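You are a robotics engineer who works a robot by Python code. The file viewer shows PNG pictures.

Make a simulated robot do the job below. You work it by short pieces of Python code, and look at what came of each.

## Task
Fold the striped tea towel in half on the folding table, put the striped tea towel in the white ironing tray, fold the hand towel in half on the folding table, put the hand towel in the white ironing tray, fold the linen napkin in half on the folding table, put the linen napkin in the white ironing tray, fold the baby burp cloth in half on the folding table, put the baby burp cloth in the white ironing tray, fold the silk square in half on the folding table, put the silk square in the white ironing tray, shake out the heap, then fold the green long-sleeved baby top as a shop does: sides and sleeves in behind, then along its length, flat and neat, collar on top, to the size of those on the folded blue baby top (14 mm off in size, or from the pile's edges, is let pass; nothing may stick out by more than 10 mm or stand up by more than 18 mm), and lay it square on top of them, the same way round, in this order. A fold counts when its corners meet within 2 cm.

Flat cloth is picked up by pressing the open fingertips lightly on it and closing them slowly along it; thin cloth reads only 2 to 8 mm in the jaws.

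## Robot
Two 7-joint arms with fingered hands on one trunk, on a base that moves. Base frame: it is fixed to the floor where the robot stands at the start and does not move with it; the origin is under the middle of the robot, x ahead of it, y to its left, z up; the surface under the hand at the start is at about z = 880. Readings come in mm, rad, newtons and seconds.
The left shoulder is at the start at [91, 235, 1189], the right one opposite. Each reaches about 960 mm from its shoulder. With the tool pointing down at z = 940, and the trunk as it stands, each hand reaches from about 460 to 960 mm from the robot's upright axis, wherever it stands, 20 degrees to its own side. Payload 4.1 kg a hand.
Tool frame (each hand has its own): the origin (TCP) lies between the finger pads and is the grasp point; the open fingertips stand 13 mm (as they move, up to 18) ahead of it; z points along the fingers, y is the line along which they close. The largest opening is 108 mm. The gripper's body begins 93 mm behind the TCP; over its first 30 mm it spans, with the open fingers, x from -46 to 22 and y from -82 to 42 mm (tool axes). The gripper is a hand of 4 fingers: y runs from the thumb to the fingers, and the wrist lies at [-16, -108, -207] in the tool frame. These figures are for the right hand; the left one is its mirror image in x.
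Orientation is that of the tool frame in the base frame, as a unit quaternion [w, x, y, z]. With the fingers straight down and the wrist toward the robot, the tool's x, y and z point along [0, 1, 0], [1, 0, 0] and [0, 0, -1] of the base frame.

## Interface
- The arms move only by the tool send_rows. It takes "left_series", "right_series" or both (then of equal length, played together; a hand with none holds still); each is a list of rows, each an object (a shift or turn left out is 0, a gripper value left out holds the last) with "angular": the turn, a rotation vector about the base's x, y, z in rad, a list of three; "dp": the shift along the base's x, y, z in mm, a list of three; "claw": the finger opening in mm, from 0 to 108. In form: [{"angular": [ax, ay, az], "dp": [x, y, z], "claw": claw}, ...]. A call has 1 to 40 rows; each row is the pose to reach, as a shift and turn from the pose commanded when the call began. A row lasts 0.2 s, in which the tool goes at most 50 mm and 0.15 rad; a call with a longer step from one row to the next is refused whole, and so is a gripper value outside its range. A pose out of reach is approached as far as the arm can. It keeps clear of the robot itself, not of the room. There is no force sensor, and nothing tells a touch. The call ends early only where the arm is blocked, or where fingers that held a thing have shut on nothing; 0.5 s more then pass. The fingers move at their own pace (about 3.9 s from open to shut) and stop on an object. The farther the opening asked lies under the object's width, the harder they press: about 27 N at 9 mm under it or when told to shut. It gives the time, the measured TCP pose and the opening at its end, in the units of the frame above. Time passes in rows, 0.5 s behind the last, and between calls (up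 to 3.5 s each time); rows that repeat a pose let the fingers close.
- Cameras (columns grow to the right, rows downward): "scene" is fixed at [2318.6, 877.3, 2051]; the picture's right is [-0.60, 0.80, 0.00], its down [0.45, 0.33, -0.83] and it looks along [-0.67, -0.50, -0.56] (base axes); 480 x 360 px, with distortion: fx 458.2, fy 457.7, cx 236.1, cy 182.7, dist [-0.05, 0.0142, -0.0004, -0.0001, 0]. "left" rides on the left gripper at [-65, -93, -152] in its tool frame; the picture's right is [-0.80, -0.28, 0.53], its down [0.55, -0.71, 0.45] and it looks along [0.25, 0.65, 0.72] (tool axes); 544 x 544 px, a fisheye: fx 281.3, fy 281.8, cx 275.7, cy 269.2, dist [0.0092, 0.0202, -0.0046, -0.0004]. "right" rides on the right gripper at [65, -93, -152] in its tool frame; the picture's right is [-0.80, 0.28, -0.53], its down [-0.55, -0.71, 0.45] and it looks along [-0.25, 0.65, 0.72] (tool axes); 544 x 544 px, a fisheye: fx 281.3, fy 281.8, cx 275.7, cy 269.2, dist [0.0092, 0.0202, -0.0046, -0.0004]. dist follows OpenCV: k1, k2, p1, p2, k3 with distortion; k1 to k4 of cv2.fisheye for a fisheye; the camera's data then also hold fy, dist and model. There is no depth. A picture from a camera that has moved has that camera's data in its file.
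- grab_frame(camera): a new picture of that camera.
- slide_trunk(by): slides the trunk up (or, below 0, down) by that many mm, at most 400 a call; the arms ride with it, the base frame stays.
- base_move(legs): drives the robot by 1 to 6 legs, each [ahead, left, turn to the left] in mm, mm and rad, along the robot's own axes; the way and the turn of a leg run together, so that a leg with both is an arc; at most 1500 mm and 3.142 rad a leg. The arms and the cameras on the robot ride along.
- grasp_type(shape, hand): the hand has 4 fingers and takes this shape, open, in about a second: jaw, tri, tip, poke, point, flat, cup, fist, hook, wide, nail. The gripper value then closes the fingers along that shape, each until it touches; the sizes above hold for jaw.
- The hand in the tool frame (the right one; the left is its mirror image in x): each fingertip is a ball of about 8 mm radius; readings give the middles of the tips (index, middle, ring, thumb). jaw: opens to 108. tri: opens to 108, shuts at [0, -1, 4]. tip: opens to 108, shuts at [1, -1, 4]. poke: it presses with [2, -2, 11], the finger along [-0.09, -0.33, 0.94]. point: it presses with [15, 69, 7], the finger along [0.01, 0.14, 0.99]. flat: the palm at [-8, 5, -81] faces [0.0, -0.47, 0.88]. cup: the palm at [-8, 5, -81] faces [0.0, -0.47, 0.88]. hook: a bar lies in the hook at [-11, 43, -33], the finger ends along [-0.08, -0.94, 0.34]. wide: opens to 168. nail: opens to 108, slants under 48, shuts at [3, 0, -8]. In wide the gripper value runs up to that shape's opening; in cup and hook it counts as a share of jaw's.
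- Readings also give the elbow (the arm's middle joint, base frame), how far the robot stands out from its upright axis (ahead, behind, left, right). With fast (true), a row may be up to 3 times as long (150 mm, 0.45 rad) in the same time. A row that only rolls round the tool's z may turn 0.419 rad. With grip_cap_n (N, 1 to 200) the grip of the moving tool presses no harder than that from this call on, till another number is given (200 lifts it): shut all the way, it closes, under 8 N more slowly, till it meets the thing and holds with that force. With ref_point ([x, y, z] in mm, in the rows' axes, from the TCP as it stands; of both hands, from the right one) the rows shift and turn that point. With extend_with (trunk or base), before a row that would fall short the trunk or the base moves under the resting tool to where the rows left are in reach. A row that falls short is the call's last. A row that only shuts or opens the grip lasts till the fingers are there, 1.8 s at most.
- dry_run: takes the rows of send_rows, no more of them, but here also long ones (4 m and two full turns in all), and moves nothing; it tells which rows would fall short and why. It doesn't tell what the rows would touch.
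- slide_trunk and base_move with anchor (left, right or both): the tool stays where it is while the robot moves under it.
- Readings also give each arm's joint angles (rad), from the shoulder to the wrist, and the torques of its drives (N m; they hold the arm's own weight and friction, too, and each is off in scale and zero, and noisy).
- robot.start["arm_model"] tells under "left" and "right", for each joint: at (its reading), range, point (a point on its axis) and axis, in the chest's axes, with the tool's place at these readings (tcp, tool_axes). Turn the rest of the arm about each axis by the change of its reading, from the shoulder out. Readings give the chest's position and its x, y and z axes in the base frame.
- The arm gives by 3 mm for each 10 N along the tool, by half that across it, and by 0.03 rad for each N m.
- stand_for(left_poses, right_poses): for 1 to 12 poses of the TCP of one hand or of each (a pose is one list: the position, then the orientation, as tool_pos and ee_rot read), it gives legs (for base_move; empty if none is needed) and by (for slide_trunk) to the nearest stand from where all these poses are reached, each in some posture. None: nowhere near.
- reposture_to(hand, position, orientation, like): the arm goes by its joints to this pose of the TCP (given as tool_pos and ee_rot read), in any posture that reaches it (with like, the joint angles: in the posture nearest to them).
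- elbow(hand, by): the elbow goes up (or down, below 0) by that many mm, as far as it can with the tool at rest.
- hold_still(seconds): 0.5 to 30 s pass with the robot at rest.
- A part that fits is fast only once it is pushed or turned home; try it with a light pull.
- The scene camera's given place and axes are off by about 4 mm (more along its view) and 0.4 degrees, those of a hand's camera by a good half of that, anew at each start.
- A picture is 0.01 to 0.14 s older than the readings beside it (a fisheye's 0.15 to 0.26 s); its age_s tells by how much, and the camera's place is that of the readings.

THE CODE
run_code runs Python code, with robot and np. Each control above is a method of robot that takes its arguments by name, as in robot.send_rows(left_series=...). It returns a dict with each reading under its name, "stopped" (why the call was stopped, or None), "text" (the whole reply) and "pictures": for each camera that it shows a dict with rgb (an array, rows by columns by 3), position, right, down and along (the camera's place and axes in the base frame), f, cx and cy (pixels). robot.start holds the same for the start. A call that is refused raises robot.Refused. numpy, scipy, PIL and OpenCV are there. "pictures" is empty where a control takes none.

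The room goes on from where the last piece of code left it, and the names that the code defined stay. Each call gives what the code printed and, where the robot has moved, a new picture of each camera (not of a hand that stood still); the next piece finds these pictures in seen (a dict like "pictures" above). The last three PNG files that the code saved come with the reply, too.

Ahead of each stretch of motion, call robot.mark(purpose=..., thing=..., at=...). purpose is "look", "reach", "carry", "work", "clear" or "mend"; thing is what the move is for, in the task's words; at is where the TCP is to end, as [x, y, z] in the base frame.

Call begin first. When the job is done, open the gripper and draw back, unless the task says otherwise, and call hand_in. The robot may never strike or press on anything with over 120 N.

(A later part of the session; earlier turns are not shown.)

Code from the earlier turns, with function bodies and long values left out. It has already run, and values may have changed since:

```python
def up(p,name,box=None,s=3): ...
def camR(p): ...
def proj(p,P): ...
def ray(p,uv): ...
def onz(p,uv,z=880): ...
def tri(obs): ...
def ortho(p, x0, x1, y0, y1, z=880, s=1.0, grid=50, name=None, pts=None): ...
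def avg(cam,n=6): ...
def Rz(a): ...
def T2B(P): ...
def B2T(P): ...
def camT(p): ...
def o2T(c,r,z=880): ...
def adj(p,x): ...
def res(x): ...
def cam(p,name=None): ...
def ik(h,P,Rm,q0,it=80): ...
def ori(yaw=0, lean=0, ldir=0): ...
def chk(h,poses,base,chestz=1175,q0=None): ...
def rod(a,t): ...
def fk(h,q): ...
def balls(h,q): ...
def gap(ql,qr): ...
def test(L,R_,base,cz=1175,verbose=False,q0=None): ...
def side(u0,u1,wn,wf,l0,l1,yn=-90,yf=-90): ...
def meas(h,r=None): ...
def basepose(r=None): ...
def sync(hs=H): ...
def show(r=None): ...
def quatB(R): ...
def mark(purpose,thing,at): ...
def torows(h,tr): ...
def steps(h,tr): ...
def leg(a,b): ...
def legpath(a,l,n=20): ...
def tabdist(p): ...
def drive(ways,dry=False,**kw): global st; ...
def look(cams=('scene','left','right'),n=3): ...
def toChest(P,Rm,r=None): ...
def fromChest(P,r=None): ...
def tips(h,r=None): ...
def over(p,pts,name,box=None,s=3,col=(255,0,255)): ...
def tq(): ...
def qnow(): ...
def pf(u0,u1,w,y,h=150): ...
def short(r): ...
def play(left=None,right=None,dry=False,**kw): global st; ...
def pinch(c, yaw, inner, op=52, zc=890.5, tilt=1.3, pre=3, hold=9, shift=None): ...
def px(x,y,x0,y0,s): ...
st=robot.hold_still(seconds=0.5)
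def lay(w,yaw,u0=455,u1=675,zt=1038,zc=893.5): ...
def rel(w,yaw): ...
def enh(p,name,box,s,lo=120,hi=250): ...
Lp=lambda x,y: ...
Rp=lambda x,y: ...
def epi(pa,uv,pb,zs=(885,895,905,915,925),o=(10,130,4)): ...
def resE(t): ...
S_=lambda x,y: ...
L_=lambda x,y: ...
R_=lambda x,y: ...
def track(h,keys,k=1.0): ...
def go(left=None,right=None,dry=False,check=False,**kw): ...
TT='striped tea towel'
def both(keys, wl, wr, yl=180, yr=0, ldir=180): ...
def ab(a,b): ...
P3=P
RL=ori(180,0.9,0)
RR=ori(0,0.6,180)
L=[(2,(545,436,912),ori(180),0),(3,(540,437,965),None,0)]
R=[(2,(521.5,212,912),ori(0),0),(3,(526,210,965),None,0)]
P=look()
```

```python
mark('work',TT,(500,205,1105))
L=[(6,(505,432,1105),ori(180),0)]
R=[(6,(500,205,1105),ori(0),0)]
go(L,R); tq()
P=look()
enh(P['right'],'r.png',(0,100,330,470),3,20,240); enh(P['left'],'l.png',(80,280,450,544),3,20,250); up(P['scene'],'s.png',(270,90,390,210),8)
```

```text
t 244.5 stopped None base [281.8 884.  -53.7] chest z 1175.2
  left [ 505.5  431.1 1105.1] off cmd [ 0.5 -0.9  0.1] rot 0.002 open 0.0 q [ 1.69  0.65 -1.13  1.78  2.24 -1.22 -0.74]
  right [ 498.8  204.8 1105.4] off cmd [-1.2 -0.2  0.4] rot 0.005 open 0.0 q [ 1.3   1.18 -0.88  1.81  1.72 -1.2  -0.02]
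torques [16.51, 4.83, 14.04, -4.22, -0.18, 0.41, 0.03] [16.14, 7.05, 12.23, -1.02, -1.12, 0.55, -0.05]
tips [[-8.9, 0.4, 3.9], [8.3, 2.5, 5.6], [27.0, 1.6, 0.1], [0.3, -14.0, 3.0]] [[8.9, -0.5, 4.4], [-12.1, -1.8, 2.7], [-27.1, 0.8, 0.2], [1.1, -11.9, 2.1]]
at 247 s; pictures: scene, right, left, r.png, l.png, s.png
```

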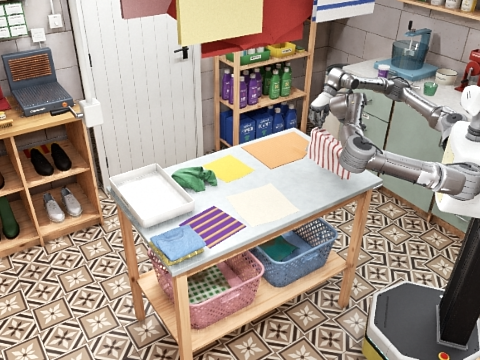

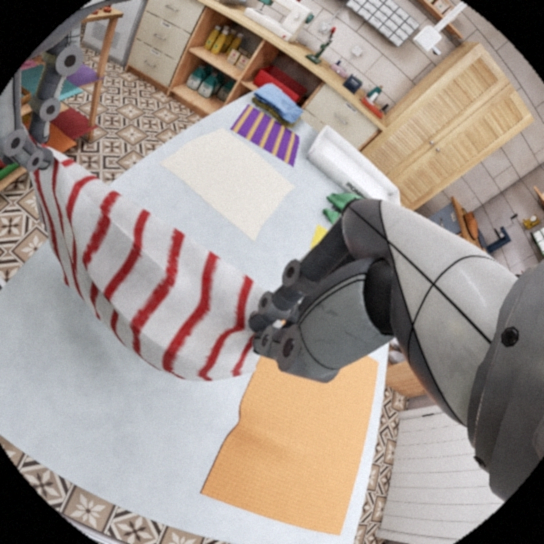

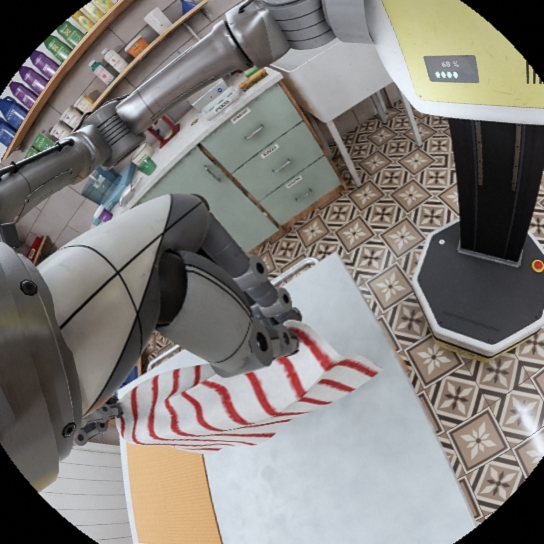

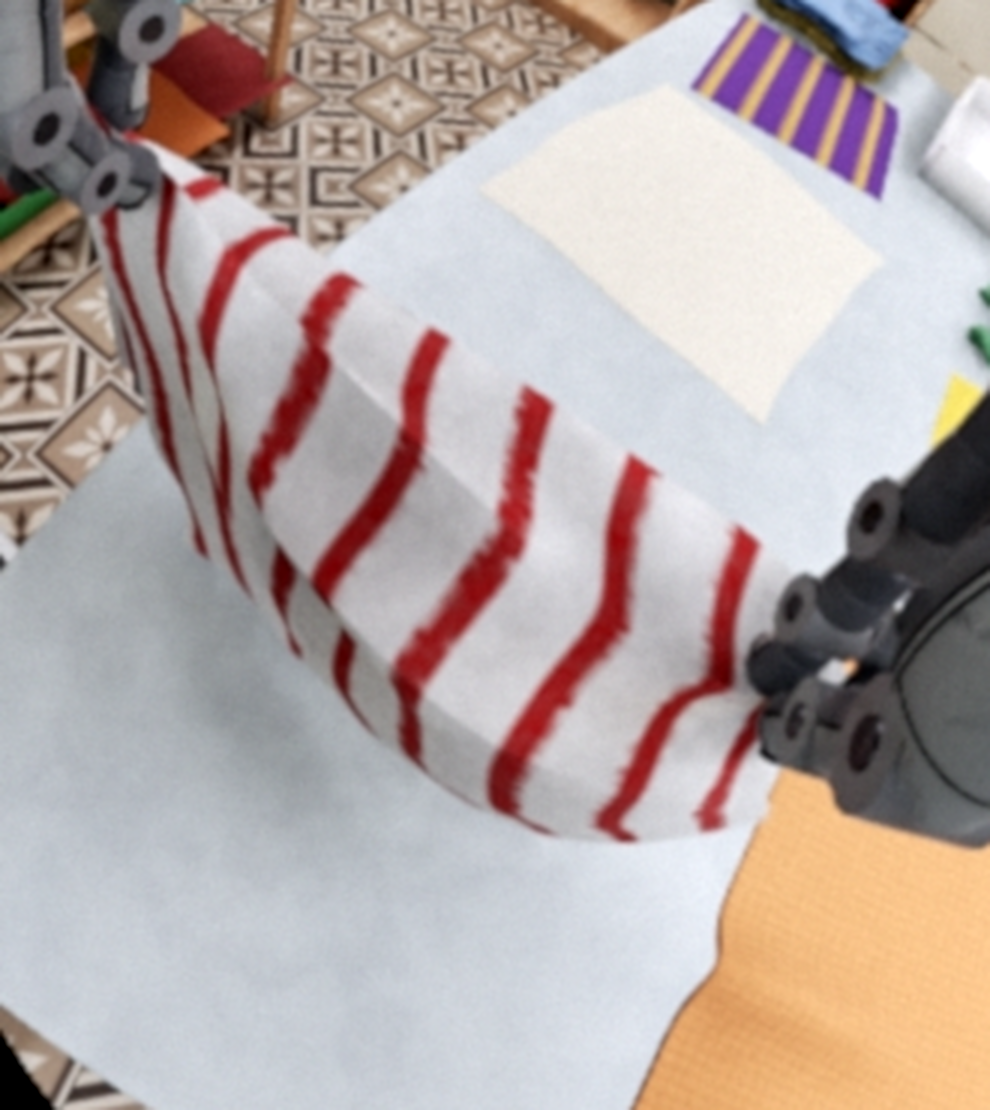

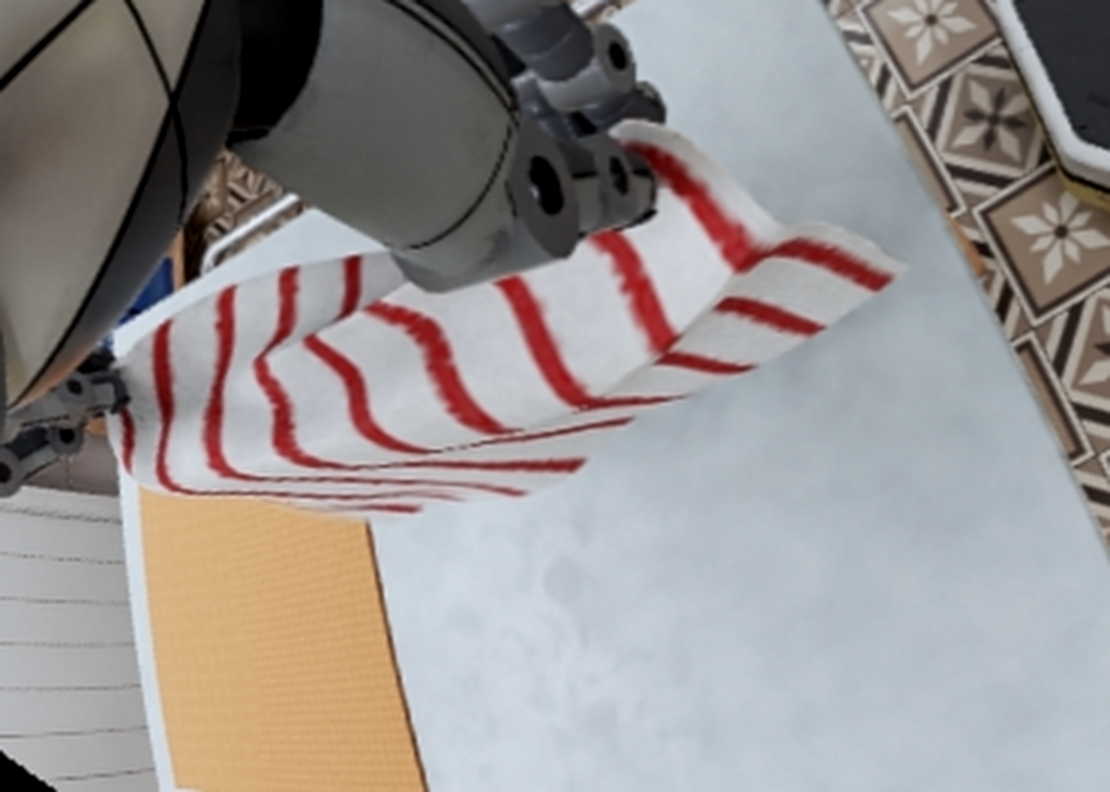

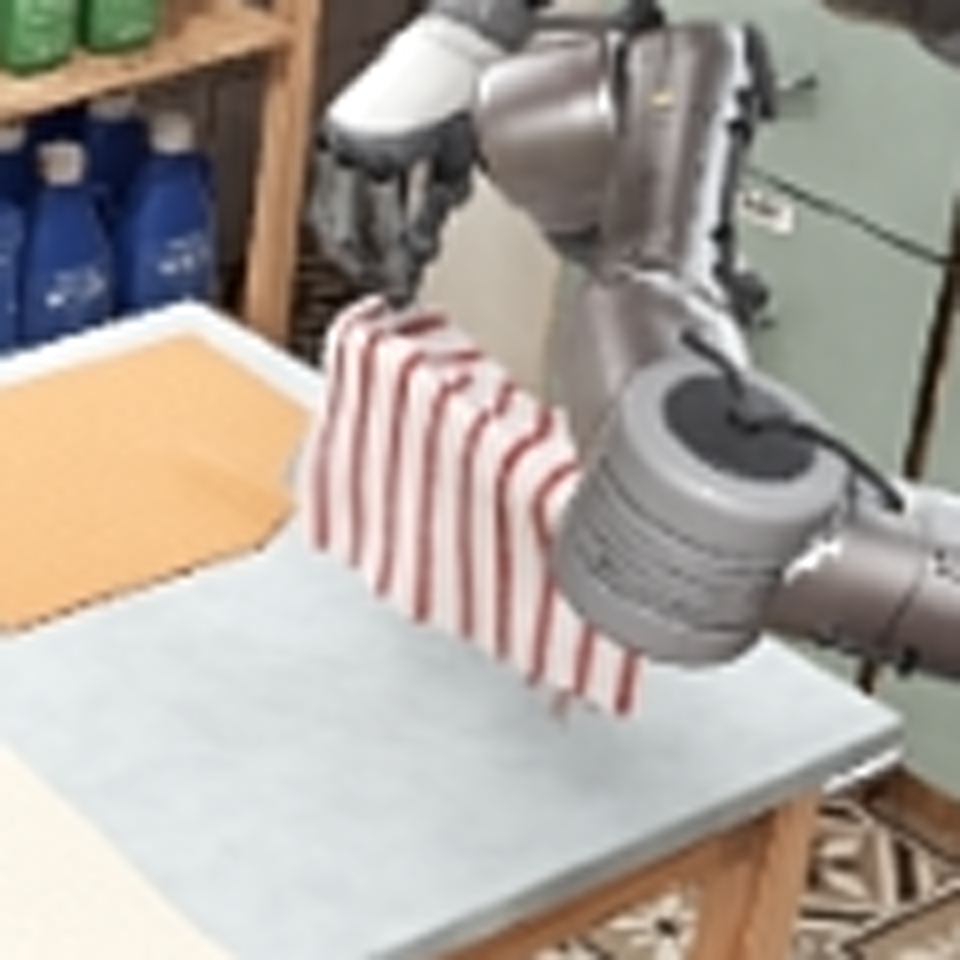

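```python
S=P['scene'];Lc=P['left'];Rc=P['right']
sp=lambda x,y:px(x,y,270,90,8); lp=lambda x,y:px(x,y,80,280,3); rp=lambda x,y:px(x,y,0,100,3)
print('far s1',tri([(S,sp(625,712)),(Lc,lp(888,281))]))
print('far s5',tri([(S,sp(463,638)),(Lc,lp(630,421))]))
print('far s9',tri([(S,sp(320,548)),(Lc,lp(415,511))]))
print('near s1',tri([(S,sp(560,716)),(Rc,rp(203,555))]))
print('near s2',tri([(S,sp(532,686)),(Rc,rp(243,590))]))
enh(S,'s.png',(300,140,360,190),16,60,255)
```

```text
far s1 (array([527.4589379 , 450.67785471, 949.31183514]), [0.2, 0.2])
far s5 (array([528.73562514, 326.07097769, 934.03222551]), [0.4, 0.4])
far s9 (array([533.7008463 , 205.3526884 , 939.59768475]), [1.9, 1.9])
near s1 (array([505.31948632, 391.10816955, 906.42021541]), [3.3, 3.3])
near s2 (array([502.55775507, 365.42146931, 912.21264284]), [3.9, 3.9])
at 247 s; pictures: s.png
```

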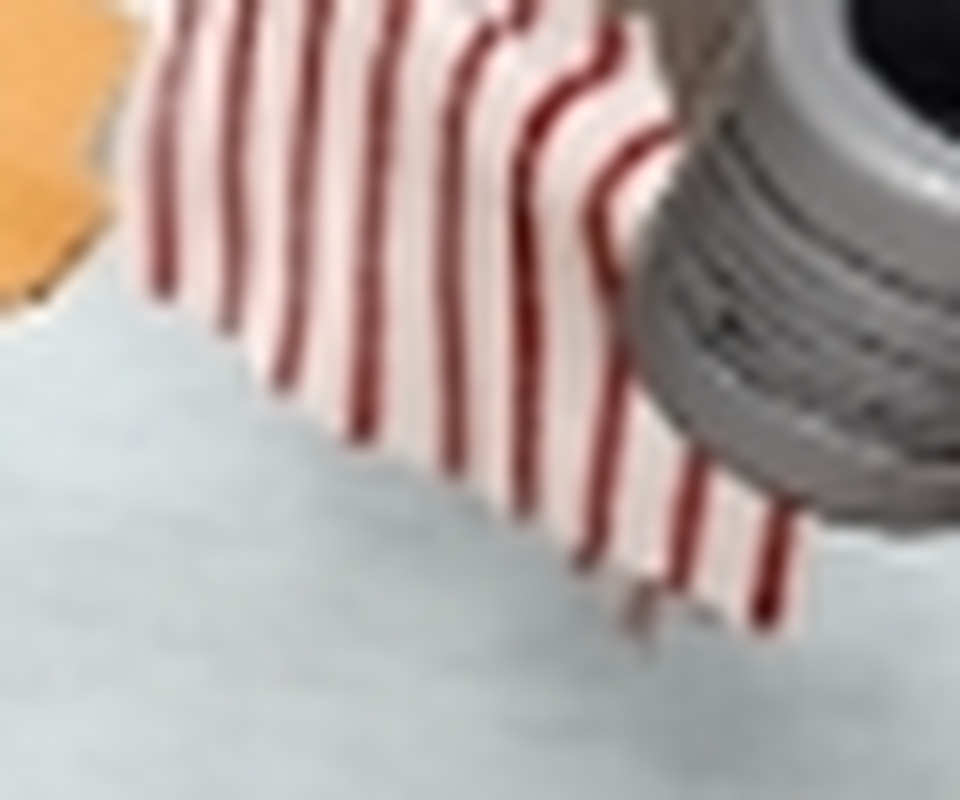

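```python
mark('mend',TT,(420,205,915))
def lay2(keys,wl,wr,dzl=0,dul=0):
    L=[(n,(u+dul,wl,z+dzl),ori(180,le,0),c) for n,u,z,le,c in keys]
    R=[(n,(u,wr,z),ori(0,le,0),c) for n,u,z,le,c in keys]
    return L,R
keys=[(6,275,1100,0,0),(2,255,1060,0,0),(2,255,1005,0,0),(3,315,1000,0,0),(6,405,915,0,0)]
L,R=lay2(keys,431,205,dzl=-5)
go(L,R,check=True)
P=look()
up(P['right'],'r.png',None,1.8); up(P['left'],'l.png',None,1.8); ortho(P['scene'],230,600,100,500,882,2,name='s.png')
```

```text
t 251.4 stopped None base [281.8 883.9 -53.7] chest z 1176.0
  left [405.2 430.6 910.3] off cmd [ 0.2 -0.4  0.3] rot 0.003 open 0.0 q [ 1.58  0.41 -1.47  1.87  1.92 -0.81 -0.63]
  right [404.2 205.5 915.1] off cmd [-0.8  0.5  0.1] rot 0.004 open 0.0 q [ 0.9   1.34 -0.96  1.98  1.56 -0.84 -0.14]
at 252 s; pictures: scene, right, left, r.png, l.png, s.png
```

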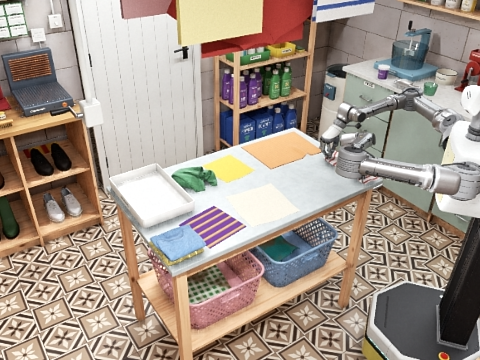

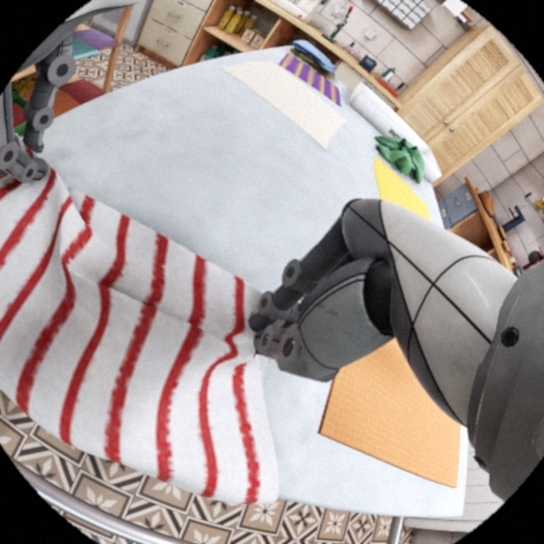

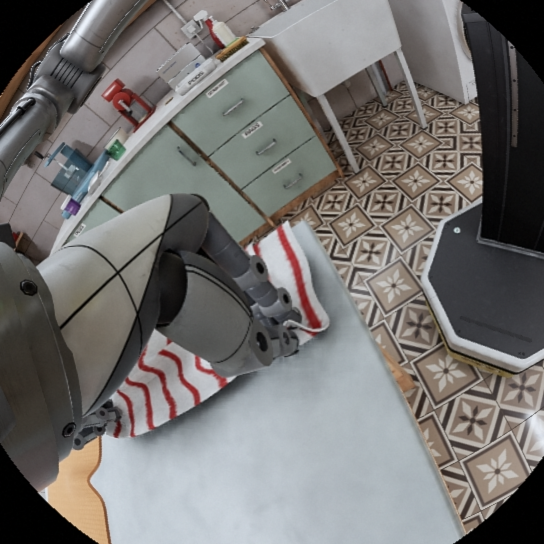

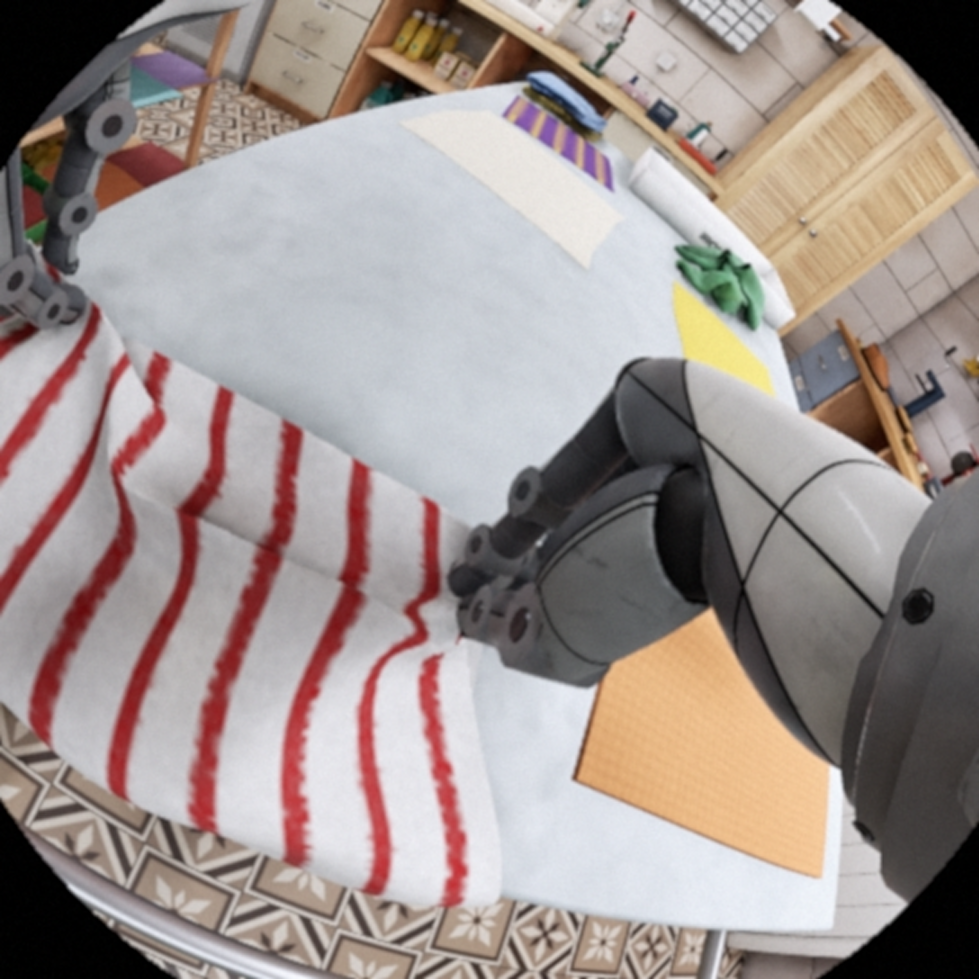

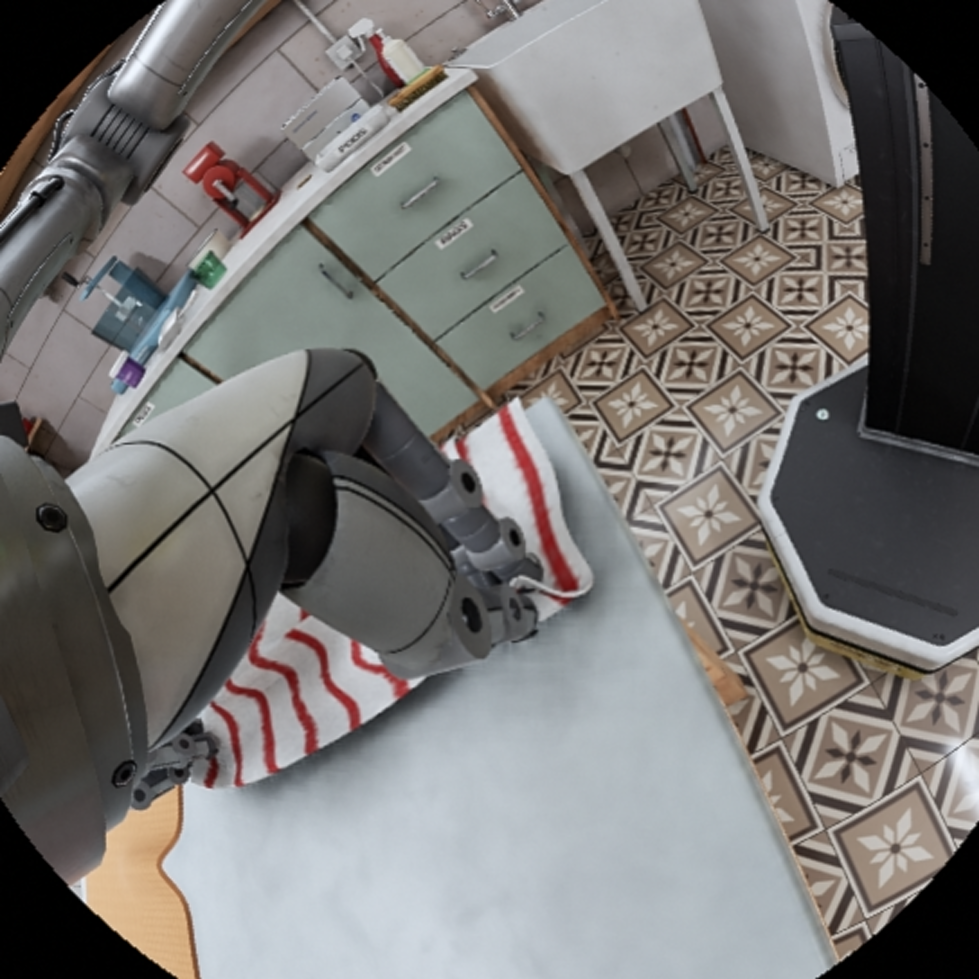

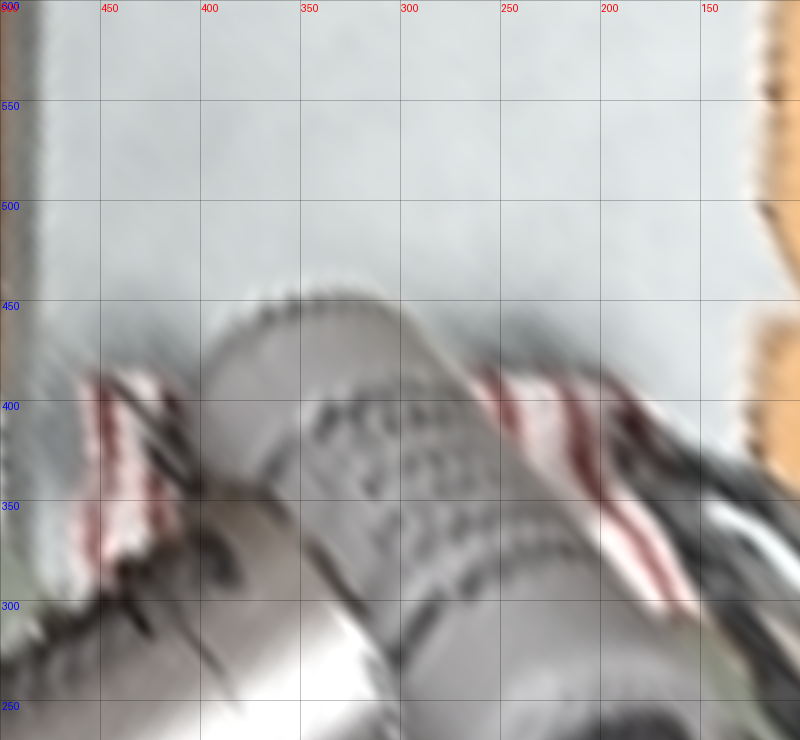

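```python
mark('mend',TT,(432,205,908))
L=[(4,(448,431,905),ori(180,12,180),0)]
R=[(4,(432,205,908),ori(0,12,180),0)]
go(L,R,check=True)
P=look()
ortho(P['right'],220,560,100,500,882,2.4,name='o.png'); ortho(P['left'],220,560,100,500,882,2.4,name='l.png'); print(P['right']['position'],P['left']['position'])
```

```text
t 253.7 stopped None base [281.8 884.  -53.7] chest z 1175.2
  left [448.1 431.  905.8] off cmd [ 0.1 -0.   0.8] rot 0.007 open 0.0 q [ 1.69  0.42 -1.56  1.87  1.87 -0.88 -0.57]
  right [429.7 204.6 908.3] off cmd [-2.3 -0.4  0.3] rot 0.007 open 0.0 q [ 0.81  1.32 -0.92  1.97  1.61 -0.62 -0.24]
[ 307.76428886  268.63723216 1038.6       ] [ 508.18552057  495.03102598 1073.5       ]
at 254 s; pictures: scene, right, left, o.png, l.png
```

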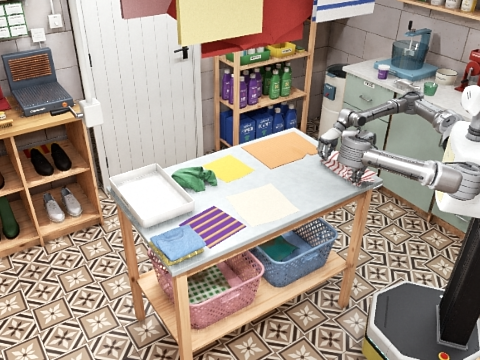

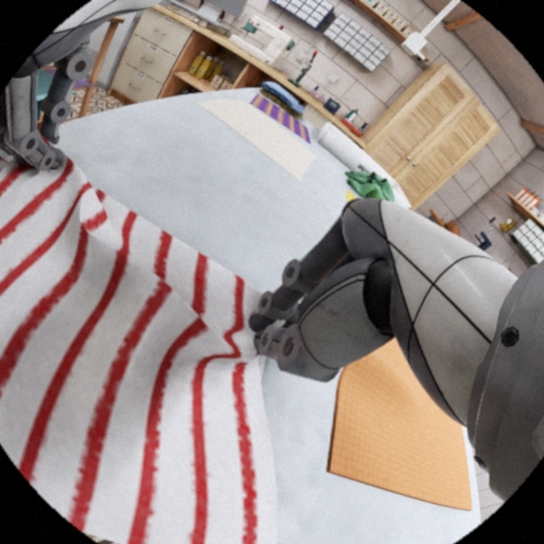

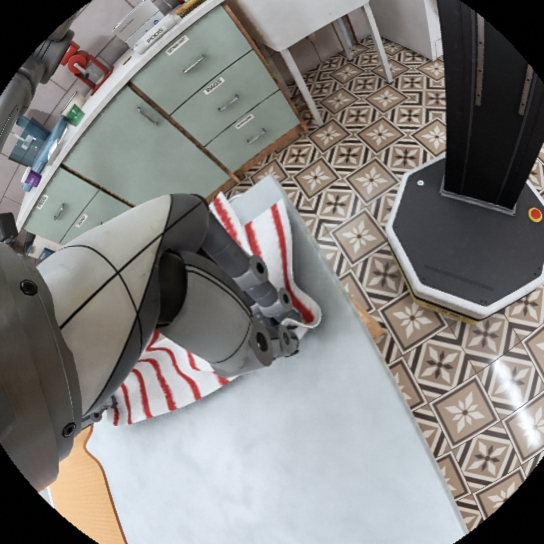

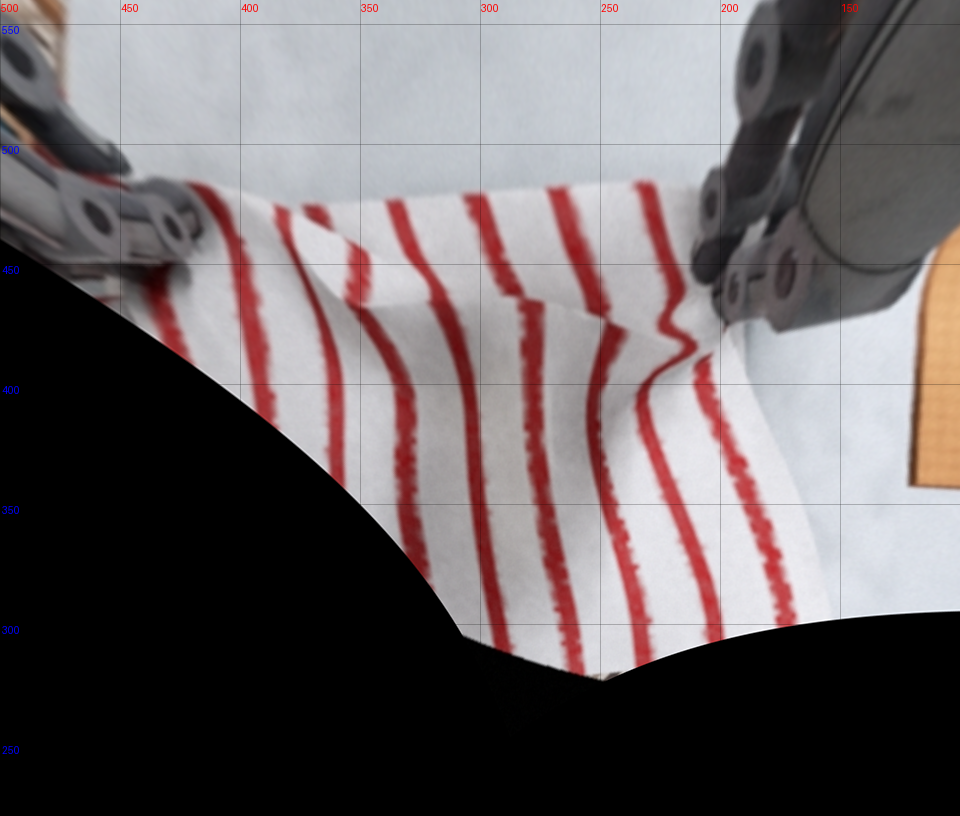

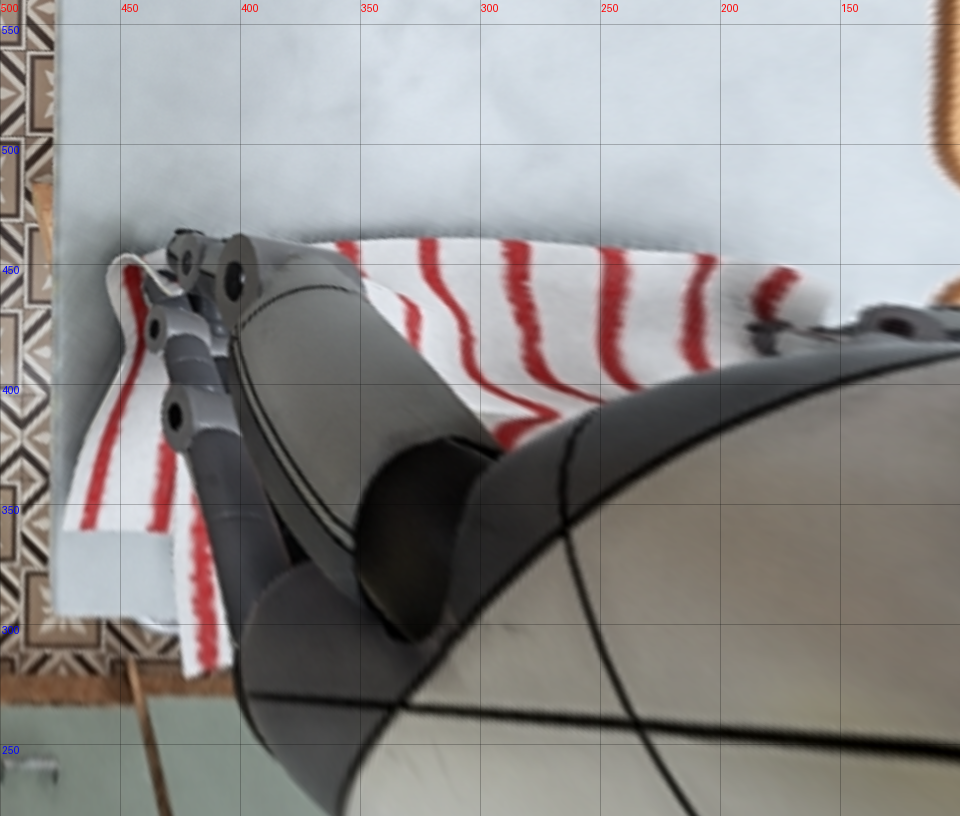

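```python
mark('reach',TT,(262,166,888))
R=[(1,None,None,32),(4,(432,205,914),None,32),(2,(425,203,955),ori(0,18,180),32),(5,(275,170,945),ori(0,45,180),32),(3,(258,166,890),ori(0,52,180),32)]
L=[(1,None,None,32),(4,(448,431,912),None,32),(2,(440,430,955),ori(180,18,180),32),(5,(275,408,945),ori(180,45,180),32),(3,(255,405,885),ori(180,52,180),32)]
go(L,R,dry=True)
```

```text
steps {'left': (np.float64(45.2), np.float64(0.094)), 'right': (np.float64(41.9), np.float64(0.094))} rows 15
left hand would fall short: row 11, 12, 13, 14, 15 (row 11: the arm would meet the robot's body; short by 10.0 mm and 0.017 rad; no clear posture reaches the last pose from here; it does with the base 0.0 mm ahead and -100.0 to the left; it does with the tool turned by [0.175, 0.489, 0.0] rad about the base axes; with extend_with the robot looks for a place from which the rows are in reach)
left fingertips at the last pose, as now bent (base frame): [[376.0, 310.0, 882.0], [370.0, 294.0, 880.0], [361.0, 277.0, 884.0], [381.0, 299.0, 894.0]]
right fingertips at the last pose, as now bent (base frame): [[302.0, 83.0, 888.0], [294.0, 64.0, 887.0], [288.0, 50.0, 890.0], [292.0, 78.0, 880.0]]
at 254 s; pictures: scene
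```

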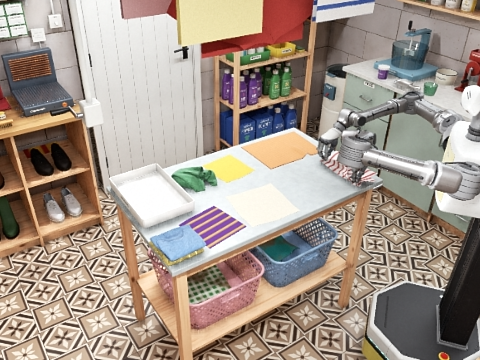

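```python
ortho(P3['left'],-1100,600,-500,1500,0,0.55,grid=100,name='o.png')
print([k for k in st.keys() if 'stands' in k or 'out' in k]); 
for k in st:
    if 'stand' in k: print(k,st[k])
print(robot.start['text'][:1500])
```

```text
["left joints allow a turn about the tool's z of", "right joints allow a turn about the tool's z of", 'stands out']
stands out [680.0, 290.0, 310.0, 650.0]
time_s: 0.0
left_tool_pos: [574.8, 179.6, 1090.4]
left_ee_rot: [-0.001, 0.706, 0.708, 0.0]
left_opening: 107.6
left_shape: jaw
left_fingertips: [[-9.3, 61.7, 4.1], [9.9, 61.7, 4.6], [28.0, 61.6, -0.3], [6.8, -60.9, 2.4]]
left_joint angles: [1.251, 1.131, -0.892, 2.367, 1.108, -1.66, 1.426]
left_joint torques: [13.69, 5.43, 12.25, -3.03, -1.86, 0.01, -0.04]
left_elbow: [359.0, 509.0, 1203.0]
right_tool_pos: [587.9, -329.5, 1061.5]
right_ee_rot: [-0.001, 0.706, 0.708, 0.001]
right_opening: 107.9
right_shape: jaw
right_fingertips: [[8.8, 61.0, 3.3], [-9.9, 62.2, 3.7], [-27.6, 62.1, -0.1], [-6.9, -61.2, 2.3]]
right_joint angles: [0.803, 1.267, -0.312, 1.915, -1.967, 1.534, -2.496]
right_joint torques: [12.7, 9.94, 10.85, 0.48, 0.4, -0.62, 0.11]
right_elbow: [269.0, -573.0, 1144.0]
trunk travel left (down, up): [-682.0, 258.0]
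robot x, y, heading: [-1.3, 1.8, 0.001]
stands out: [670.0, 290.0, 580.0, 660.0]
chest position: [4.5, -0.7, 1174.6]
chest axes: [[1.0, 0.0, -0.0038], [0.0, 1.0, 0.0006], [0.0038, -0.0006, 1.0]]
at 254 s; pictures: o.png
```

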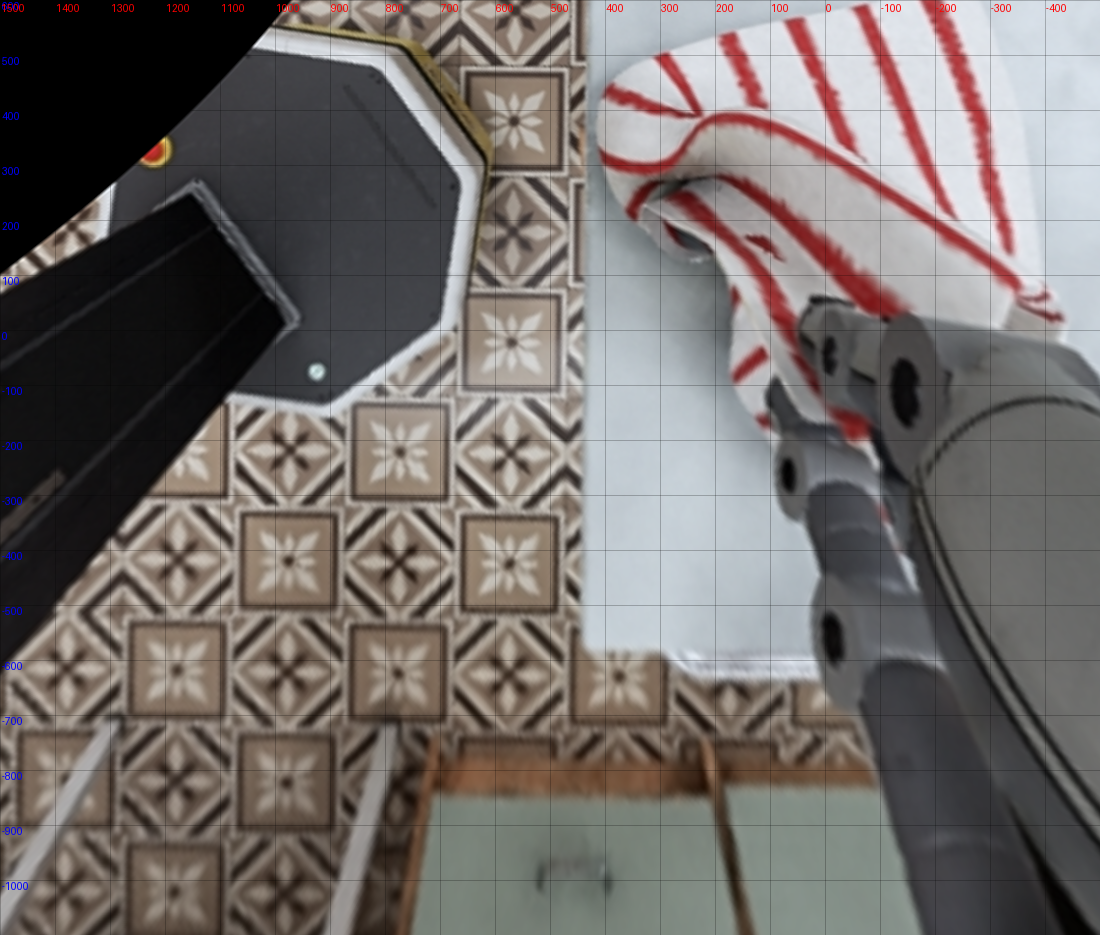

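```python
print(robot.start['arm_model']['left'] if False else [j['range'] for j in robot.start['arm_model']['left']['joints']] if 'joints' in robot.start['arm_model']['left'] else robot.start['arm_model']['left'].keys())
def seq(w): return [((255,w,960),ori(0,45,180)),((290,w,885),ori(0,52,180)),((280,w,1100),ori(0,20,180)),((270,w,1290),ori(0,10,180)),((330,w,1230),ori(0,10,180)),((490,w,1080),ori(0,0,180)),((290,w,890),ori(0,50,180))]
for b in [(-270,285,0),(-200,285,0),(-130,285,0)]:
    for cz in (1175,1275):
        print(b,cz,test(seq(405),seq(166),b,cz))
test(seq(405),seq(166),(-270,285,0),1175,True)
```

```text
dict_keys(['at', 'range', 'point', 'axis', 'slides', 'tcp', 'tool_axes'])
(-270, 285, 0) 1175 (30, np.float64(0.02), 49)
(-270, 285, 0) 1275 (0, np.float64(0.04), 49)
(-200, 285, 0) 1175 (196, np.float64(0.02), -91)
(-200, 285, 0) 1275 (265, np.float64(0.02), -84)
(-130, 285, 0) 1175 (249, np.float64(0.02), -85)
(-130, 285, 0) 1275 (288, np.float64(0.02), -89)
   left [255 405 960] 0 0.12 [ 0.51  0.7  -1.19  2.4  -0.69 -1.59  1.35] [265. 449. 918.]
   right [255 166 960] 0 0.12 [ 0.51  0.7  -1.19  2.4  -0.69 -1.59  1.35] [ 265. -448.  918.]
   left [290 405 885] 0 0.42 [ 0.42  0.71 -1.22  2.09 -0.94 -1.35  1.62] [235. 456. 903.]
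   right [290 166 885] 0 0.42 [ 0.42  0.71 -1.22  2.09 -0.94 -1.35  1.62] [ 234. -455.  904.]
   left [ 280  405 1100] 19 0.02 [ 1.12  0.85 -0.9   2.49  0.55 -1.96  1.5 ] [ 399.  446. 1116.]
   right [ 280  166 1100] 19 0.02 [ 1.11  0.85 -0.9   2.49  0.55 -1.96  1.5 ] [ 399. -445. 1115.]
   left [ 270  405 1290] 0 0.23 [ 1.9   1.16 -1.07  2.28  1.43 -1.66  1.54] [ 337.  462. 1381.]
   right [ 270  166 1290] 0 0.23 [ 1.89  1.16 -1.07  2.28  1.43 -1.66  1.54] [ 336. -461. 1381.]
   left [ 330  405 1230] 0 0.29 [ 1.78  1.12 -1.19  2.22  1.23 -1.54  1.51] [ 360.  460. 1346.]
   right [ 330  166 1230] 0 0.29 [ 1.78  1.12 -1.19  2.22  1.23 -1.54  1.51] [ 360. -459. 1346.]
   left [ 490  405 1080] 0 0.73 [ 1.58  0.86 -1.35  1.67  1.13 -1.27  1.23] [ 428.  399. 1259.]
   right [ 490  166 1080] 0 0.73 [ 1.58  0.86 -1.35  1.67  1.13 -1.27  1.23] [ 428. -398. 1259.]
   left [290 405 890] 0 0.37 [ 0.71  0.81 -1.54  2.14 -0.79 -1.58  1.8 ] [310. 468. 975.]
   right [290 166 890] 0 0.37 [ 0.71  0.81 -1.54  2.14 -0.79 -1.58  1.8 ] [ 309. -466.  975.]
at 254 s; pictures: none, as the robot has not moved
```

```python
print(robot.start['arm_model']['left']['range'])
def seq(w,yaw=0,le=48): return [((400,w,950),ori(yaw,15,180)),((258,w,930),ori(yaw,le,180)),((290,w,885),ori(yaw,le,180)),((330,w,1100),ori(yaw,15,180)),((280,w,1290),ori(yaw,5,180)),((330,w,1230),ori(yaw,5,180)),((490,w,1080),ori(yaw,5,180)),((290,w,890),ori(yaw,le,180))]
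import itertools, time
t0=time.time(); res=[]
for b in [(-330,285,0),(-300,450,-10),(-300,600,-25),(-200,700,-35),(-100,780,-40),(0,850,-45),(100,850,-45),(100,850,-60),(200,850,-55),(200,850,-70),(282,884,-75),(282,950,-70),(150,950,-55)]:
    for cz in (1175,1300):
        for yl in (0,180):
            r=test(seq(405,yl),seq(166),b,cz,q0=None if yl==0 else qnow()); res.append((b,cz,yl,r))
for r in res:
    if r[3][0]<15: print(r)
print(time.time()-t0)
```

```text
[[-1.15192, 2.96706], [-0.40143, 2.56563], [-2.56563, 2.56563], [0.03491, 2.51327], [-2.86234, 2.86234], [-2.00713, 2.00713], [-3.00197, 3.00197]]
((-330, 285, 0), 1175, 0, (0, np.float64(0.33), 49))
((-330, 285, 0), 1300, 0, (0, np.float64(0.3), 49))
((-200, 700, -35), 1300, 180, (0, np.float64(0.12), 123))
((-100, 780, -40), 1175, 180, (0, np.float64(0.19), 123))
((-100, 780, -40), 1300, 180, (0, np.float64(0.34), 123))
((0, 850, -45), 1175, 0, (13, np.float64(0.02), 45))
((0, 850, -45), 1175, 180, (0, np.float64(0.3), 123))
((0, 850, -45), 1300, 180, (0, np.float64(0.42), 123))
((100, 850, -45), 1175, 180, (0, np.float64(0.36), 123))
((100, 850, -45), 1300, 180, (0, np.float64(0.23), 123))
((100, 850, -60), 1175, 180, (0, np.float64(0.5), 123))
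((100, 850, -60), 1300, 180, (0, np.float64(0.51), 123))
((200, 850, -55), 1175, 180, (0, np.float64(0.32), 123))
((200, 850, -55), 1300, 180, (0, np.float64(0.2), 123))
((200, 850, -70), 1175, 180, (0, np.float64(0.36), 123))
((200, 850, -70), 1300, 180, (0, np.float64(0.37), 123))
((282, 884, -75), 1175, 180, (0, np.float64(0.34), 123))
((282, 884, -75), 1300, 180, (0, np.float64(0.35), 103))
((282, 950, -70), 1175, 180, (0, np.float64(0.28), 102))
((282, 950, -70), 1300, 180, (9, np.float64(0.16), -1))
((150, 950, -55), 1175, 180, (0, np.float64(0.27), 123))
((150, 950, -55), 1300, 180, (0, np.float64(0.15), 120))
3.8956446647644043
at 254 s; pictures: none, as the robot has not moved
```

```python
mark('clear',TT,(470,215,965))
R=[(1,None,None,32),(4,(432,205,914),None,32),(2,(434,205,945),ori(0,14,180),32),(3,(480,215,968),ori(6,30,186),32)]
L=[(1,None,None,32),(4,(448,431,912),None,32),(2,(449,432,945),ori(180,14,180),32),(3,(470,450,968),ori(186,30,186),32)]
go(L,R,check=True)
mark('reach',TT,(256,166,890))
drive([(100,850,-60)])
R=[(3,(250,168,925),ori(0,48,180),32),(2,(256,166,890),ori(0,52,180),32)]
L=[(3,(248,405,922),ori(180,48,180),32),(2,(252,405,884),ori(180,52,180),32)]
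go(L,R,check=True)
P=look()
up(P['right'],'r.png',None,1.8); up(P['left'],'l.png',None,1.8); ortho(P['scene'],230,560,100,500,882,2,name='s.png')
```

```text
t 258.1 stopped None base [281.8 883.9 -53.7] chest z 1176.1
  left [469.9 449.2 966.7] off cmd [-0.1 -0.8 -1.3] rot 0.007 open 33.2 q [ 1.93  0.4  -1.61  1.95  1.85 -1.03 -0.28]
  right [478.6 214.7 968.2] off cmd [-1.4 -0.3  0.2] rot 0.003 open 32.3 q [ 0.72  1.25 -0.69  1.92  1.96 -0.55 -0.61]
leg [-7.1000e+01 -1.7086e+02 -1.1000e-01] least distance to the table 403.0
t 260.1 stopped None base [ 97.1 849.1 -59.9] chest z 1176.1
  left [238.1 399.4 967.3] off cmd [0. 0. 0.] rot 0.000 open 33.2 q [ 1.93  0.4  -1.61  1.95  1.85 -1.03 -0.28]
  right [221.6 164.8 968.1] off cmd [0. 0. 0.] rot 0.000 open 32.3 q [ 0.72  1.25 -0.68  1.92  1.96 -0.55 -0.61]
t 261.6 stopped None base [ 97.4 849.2 -59.9] chest z 1176.4
  left [254.  405.6 884.6] off cmd [2.  0.6 0.6] rot 0.007 open 33.2 q [ 1.96  0.12 -1.84  1.85  1.7  -1.14 -0.1 ]
  right [257.6 167.2 889.9] off cmd [ 1.6  1.2 -0.1] rot 0.004 open 32.3 q [ 0.4   0.85 -0.32  1.67  2.22 -0.67 -1.23]
at 262 s; pictures: scene, right, left, r.png, l.png, s.png
```

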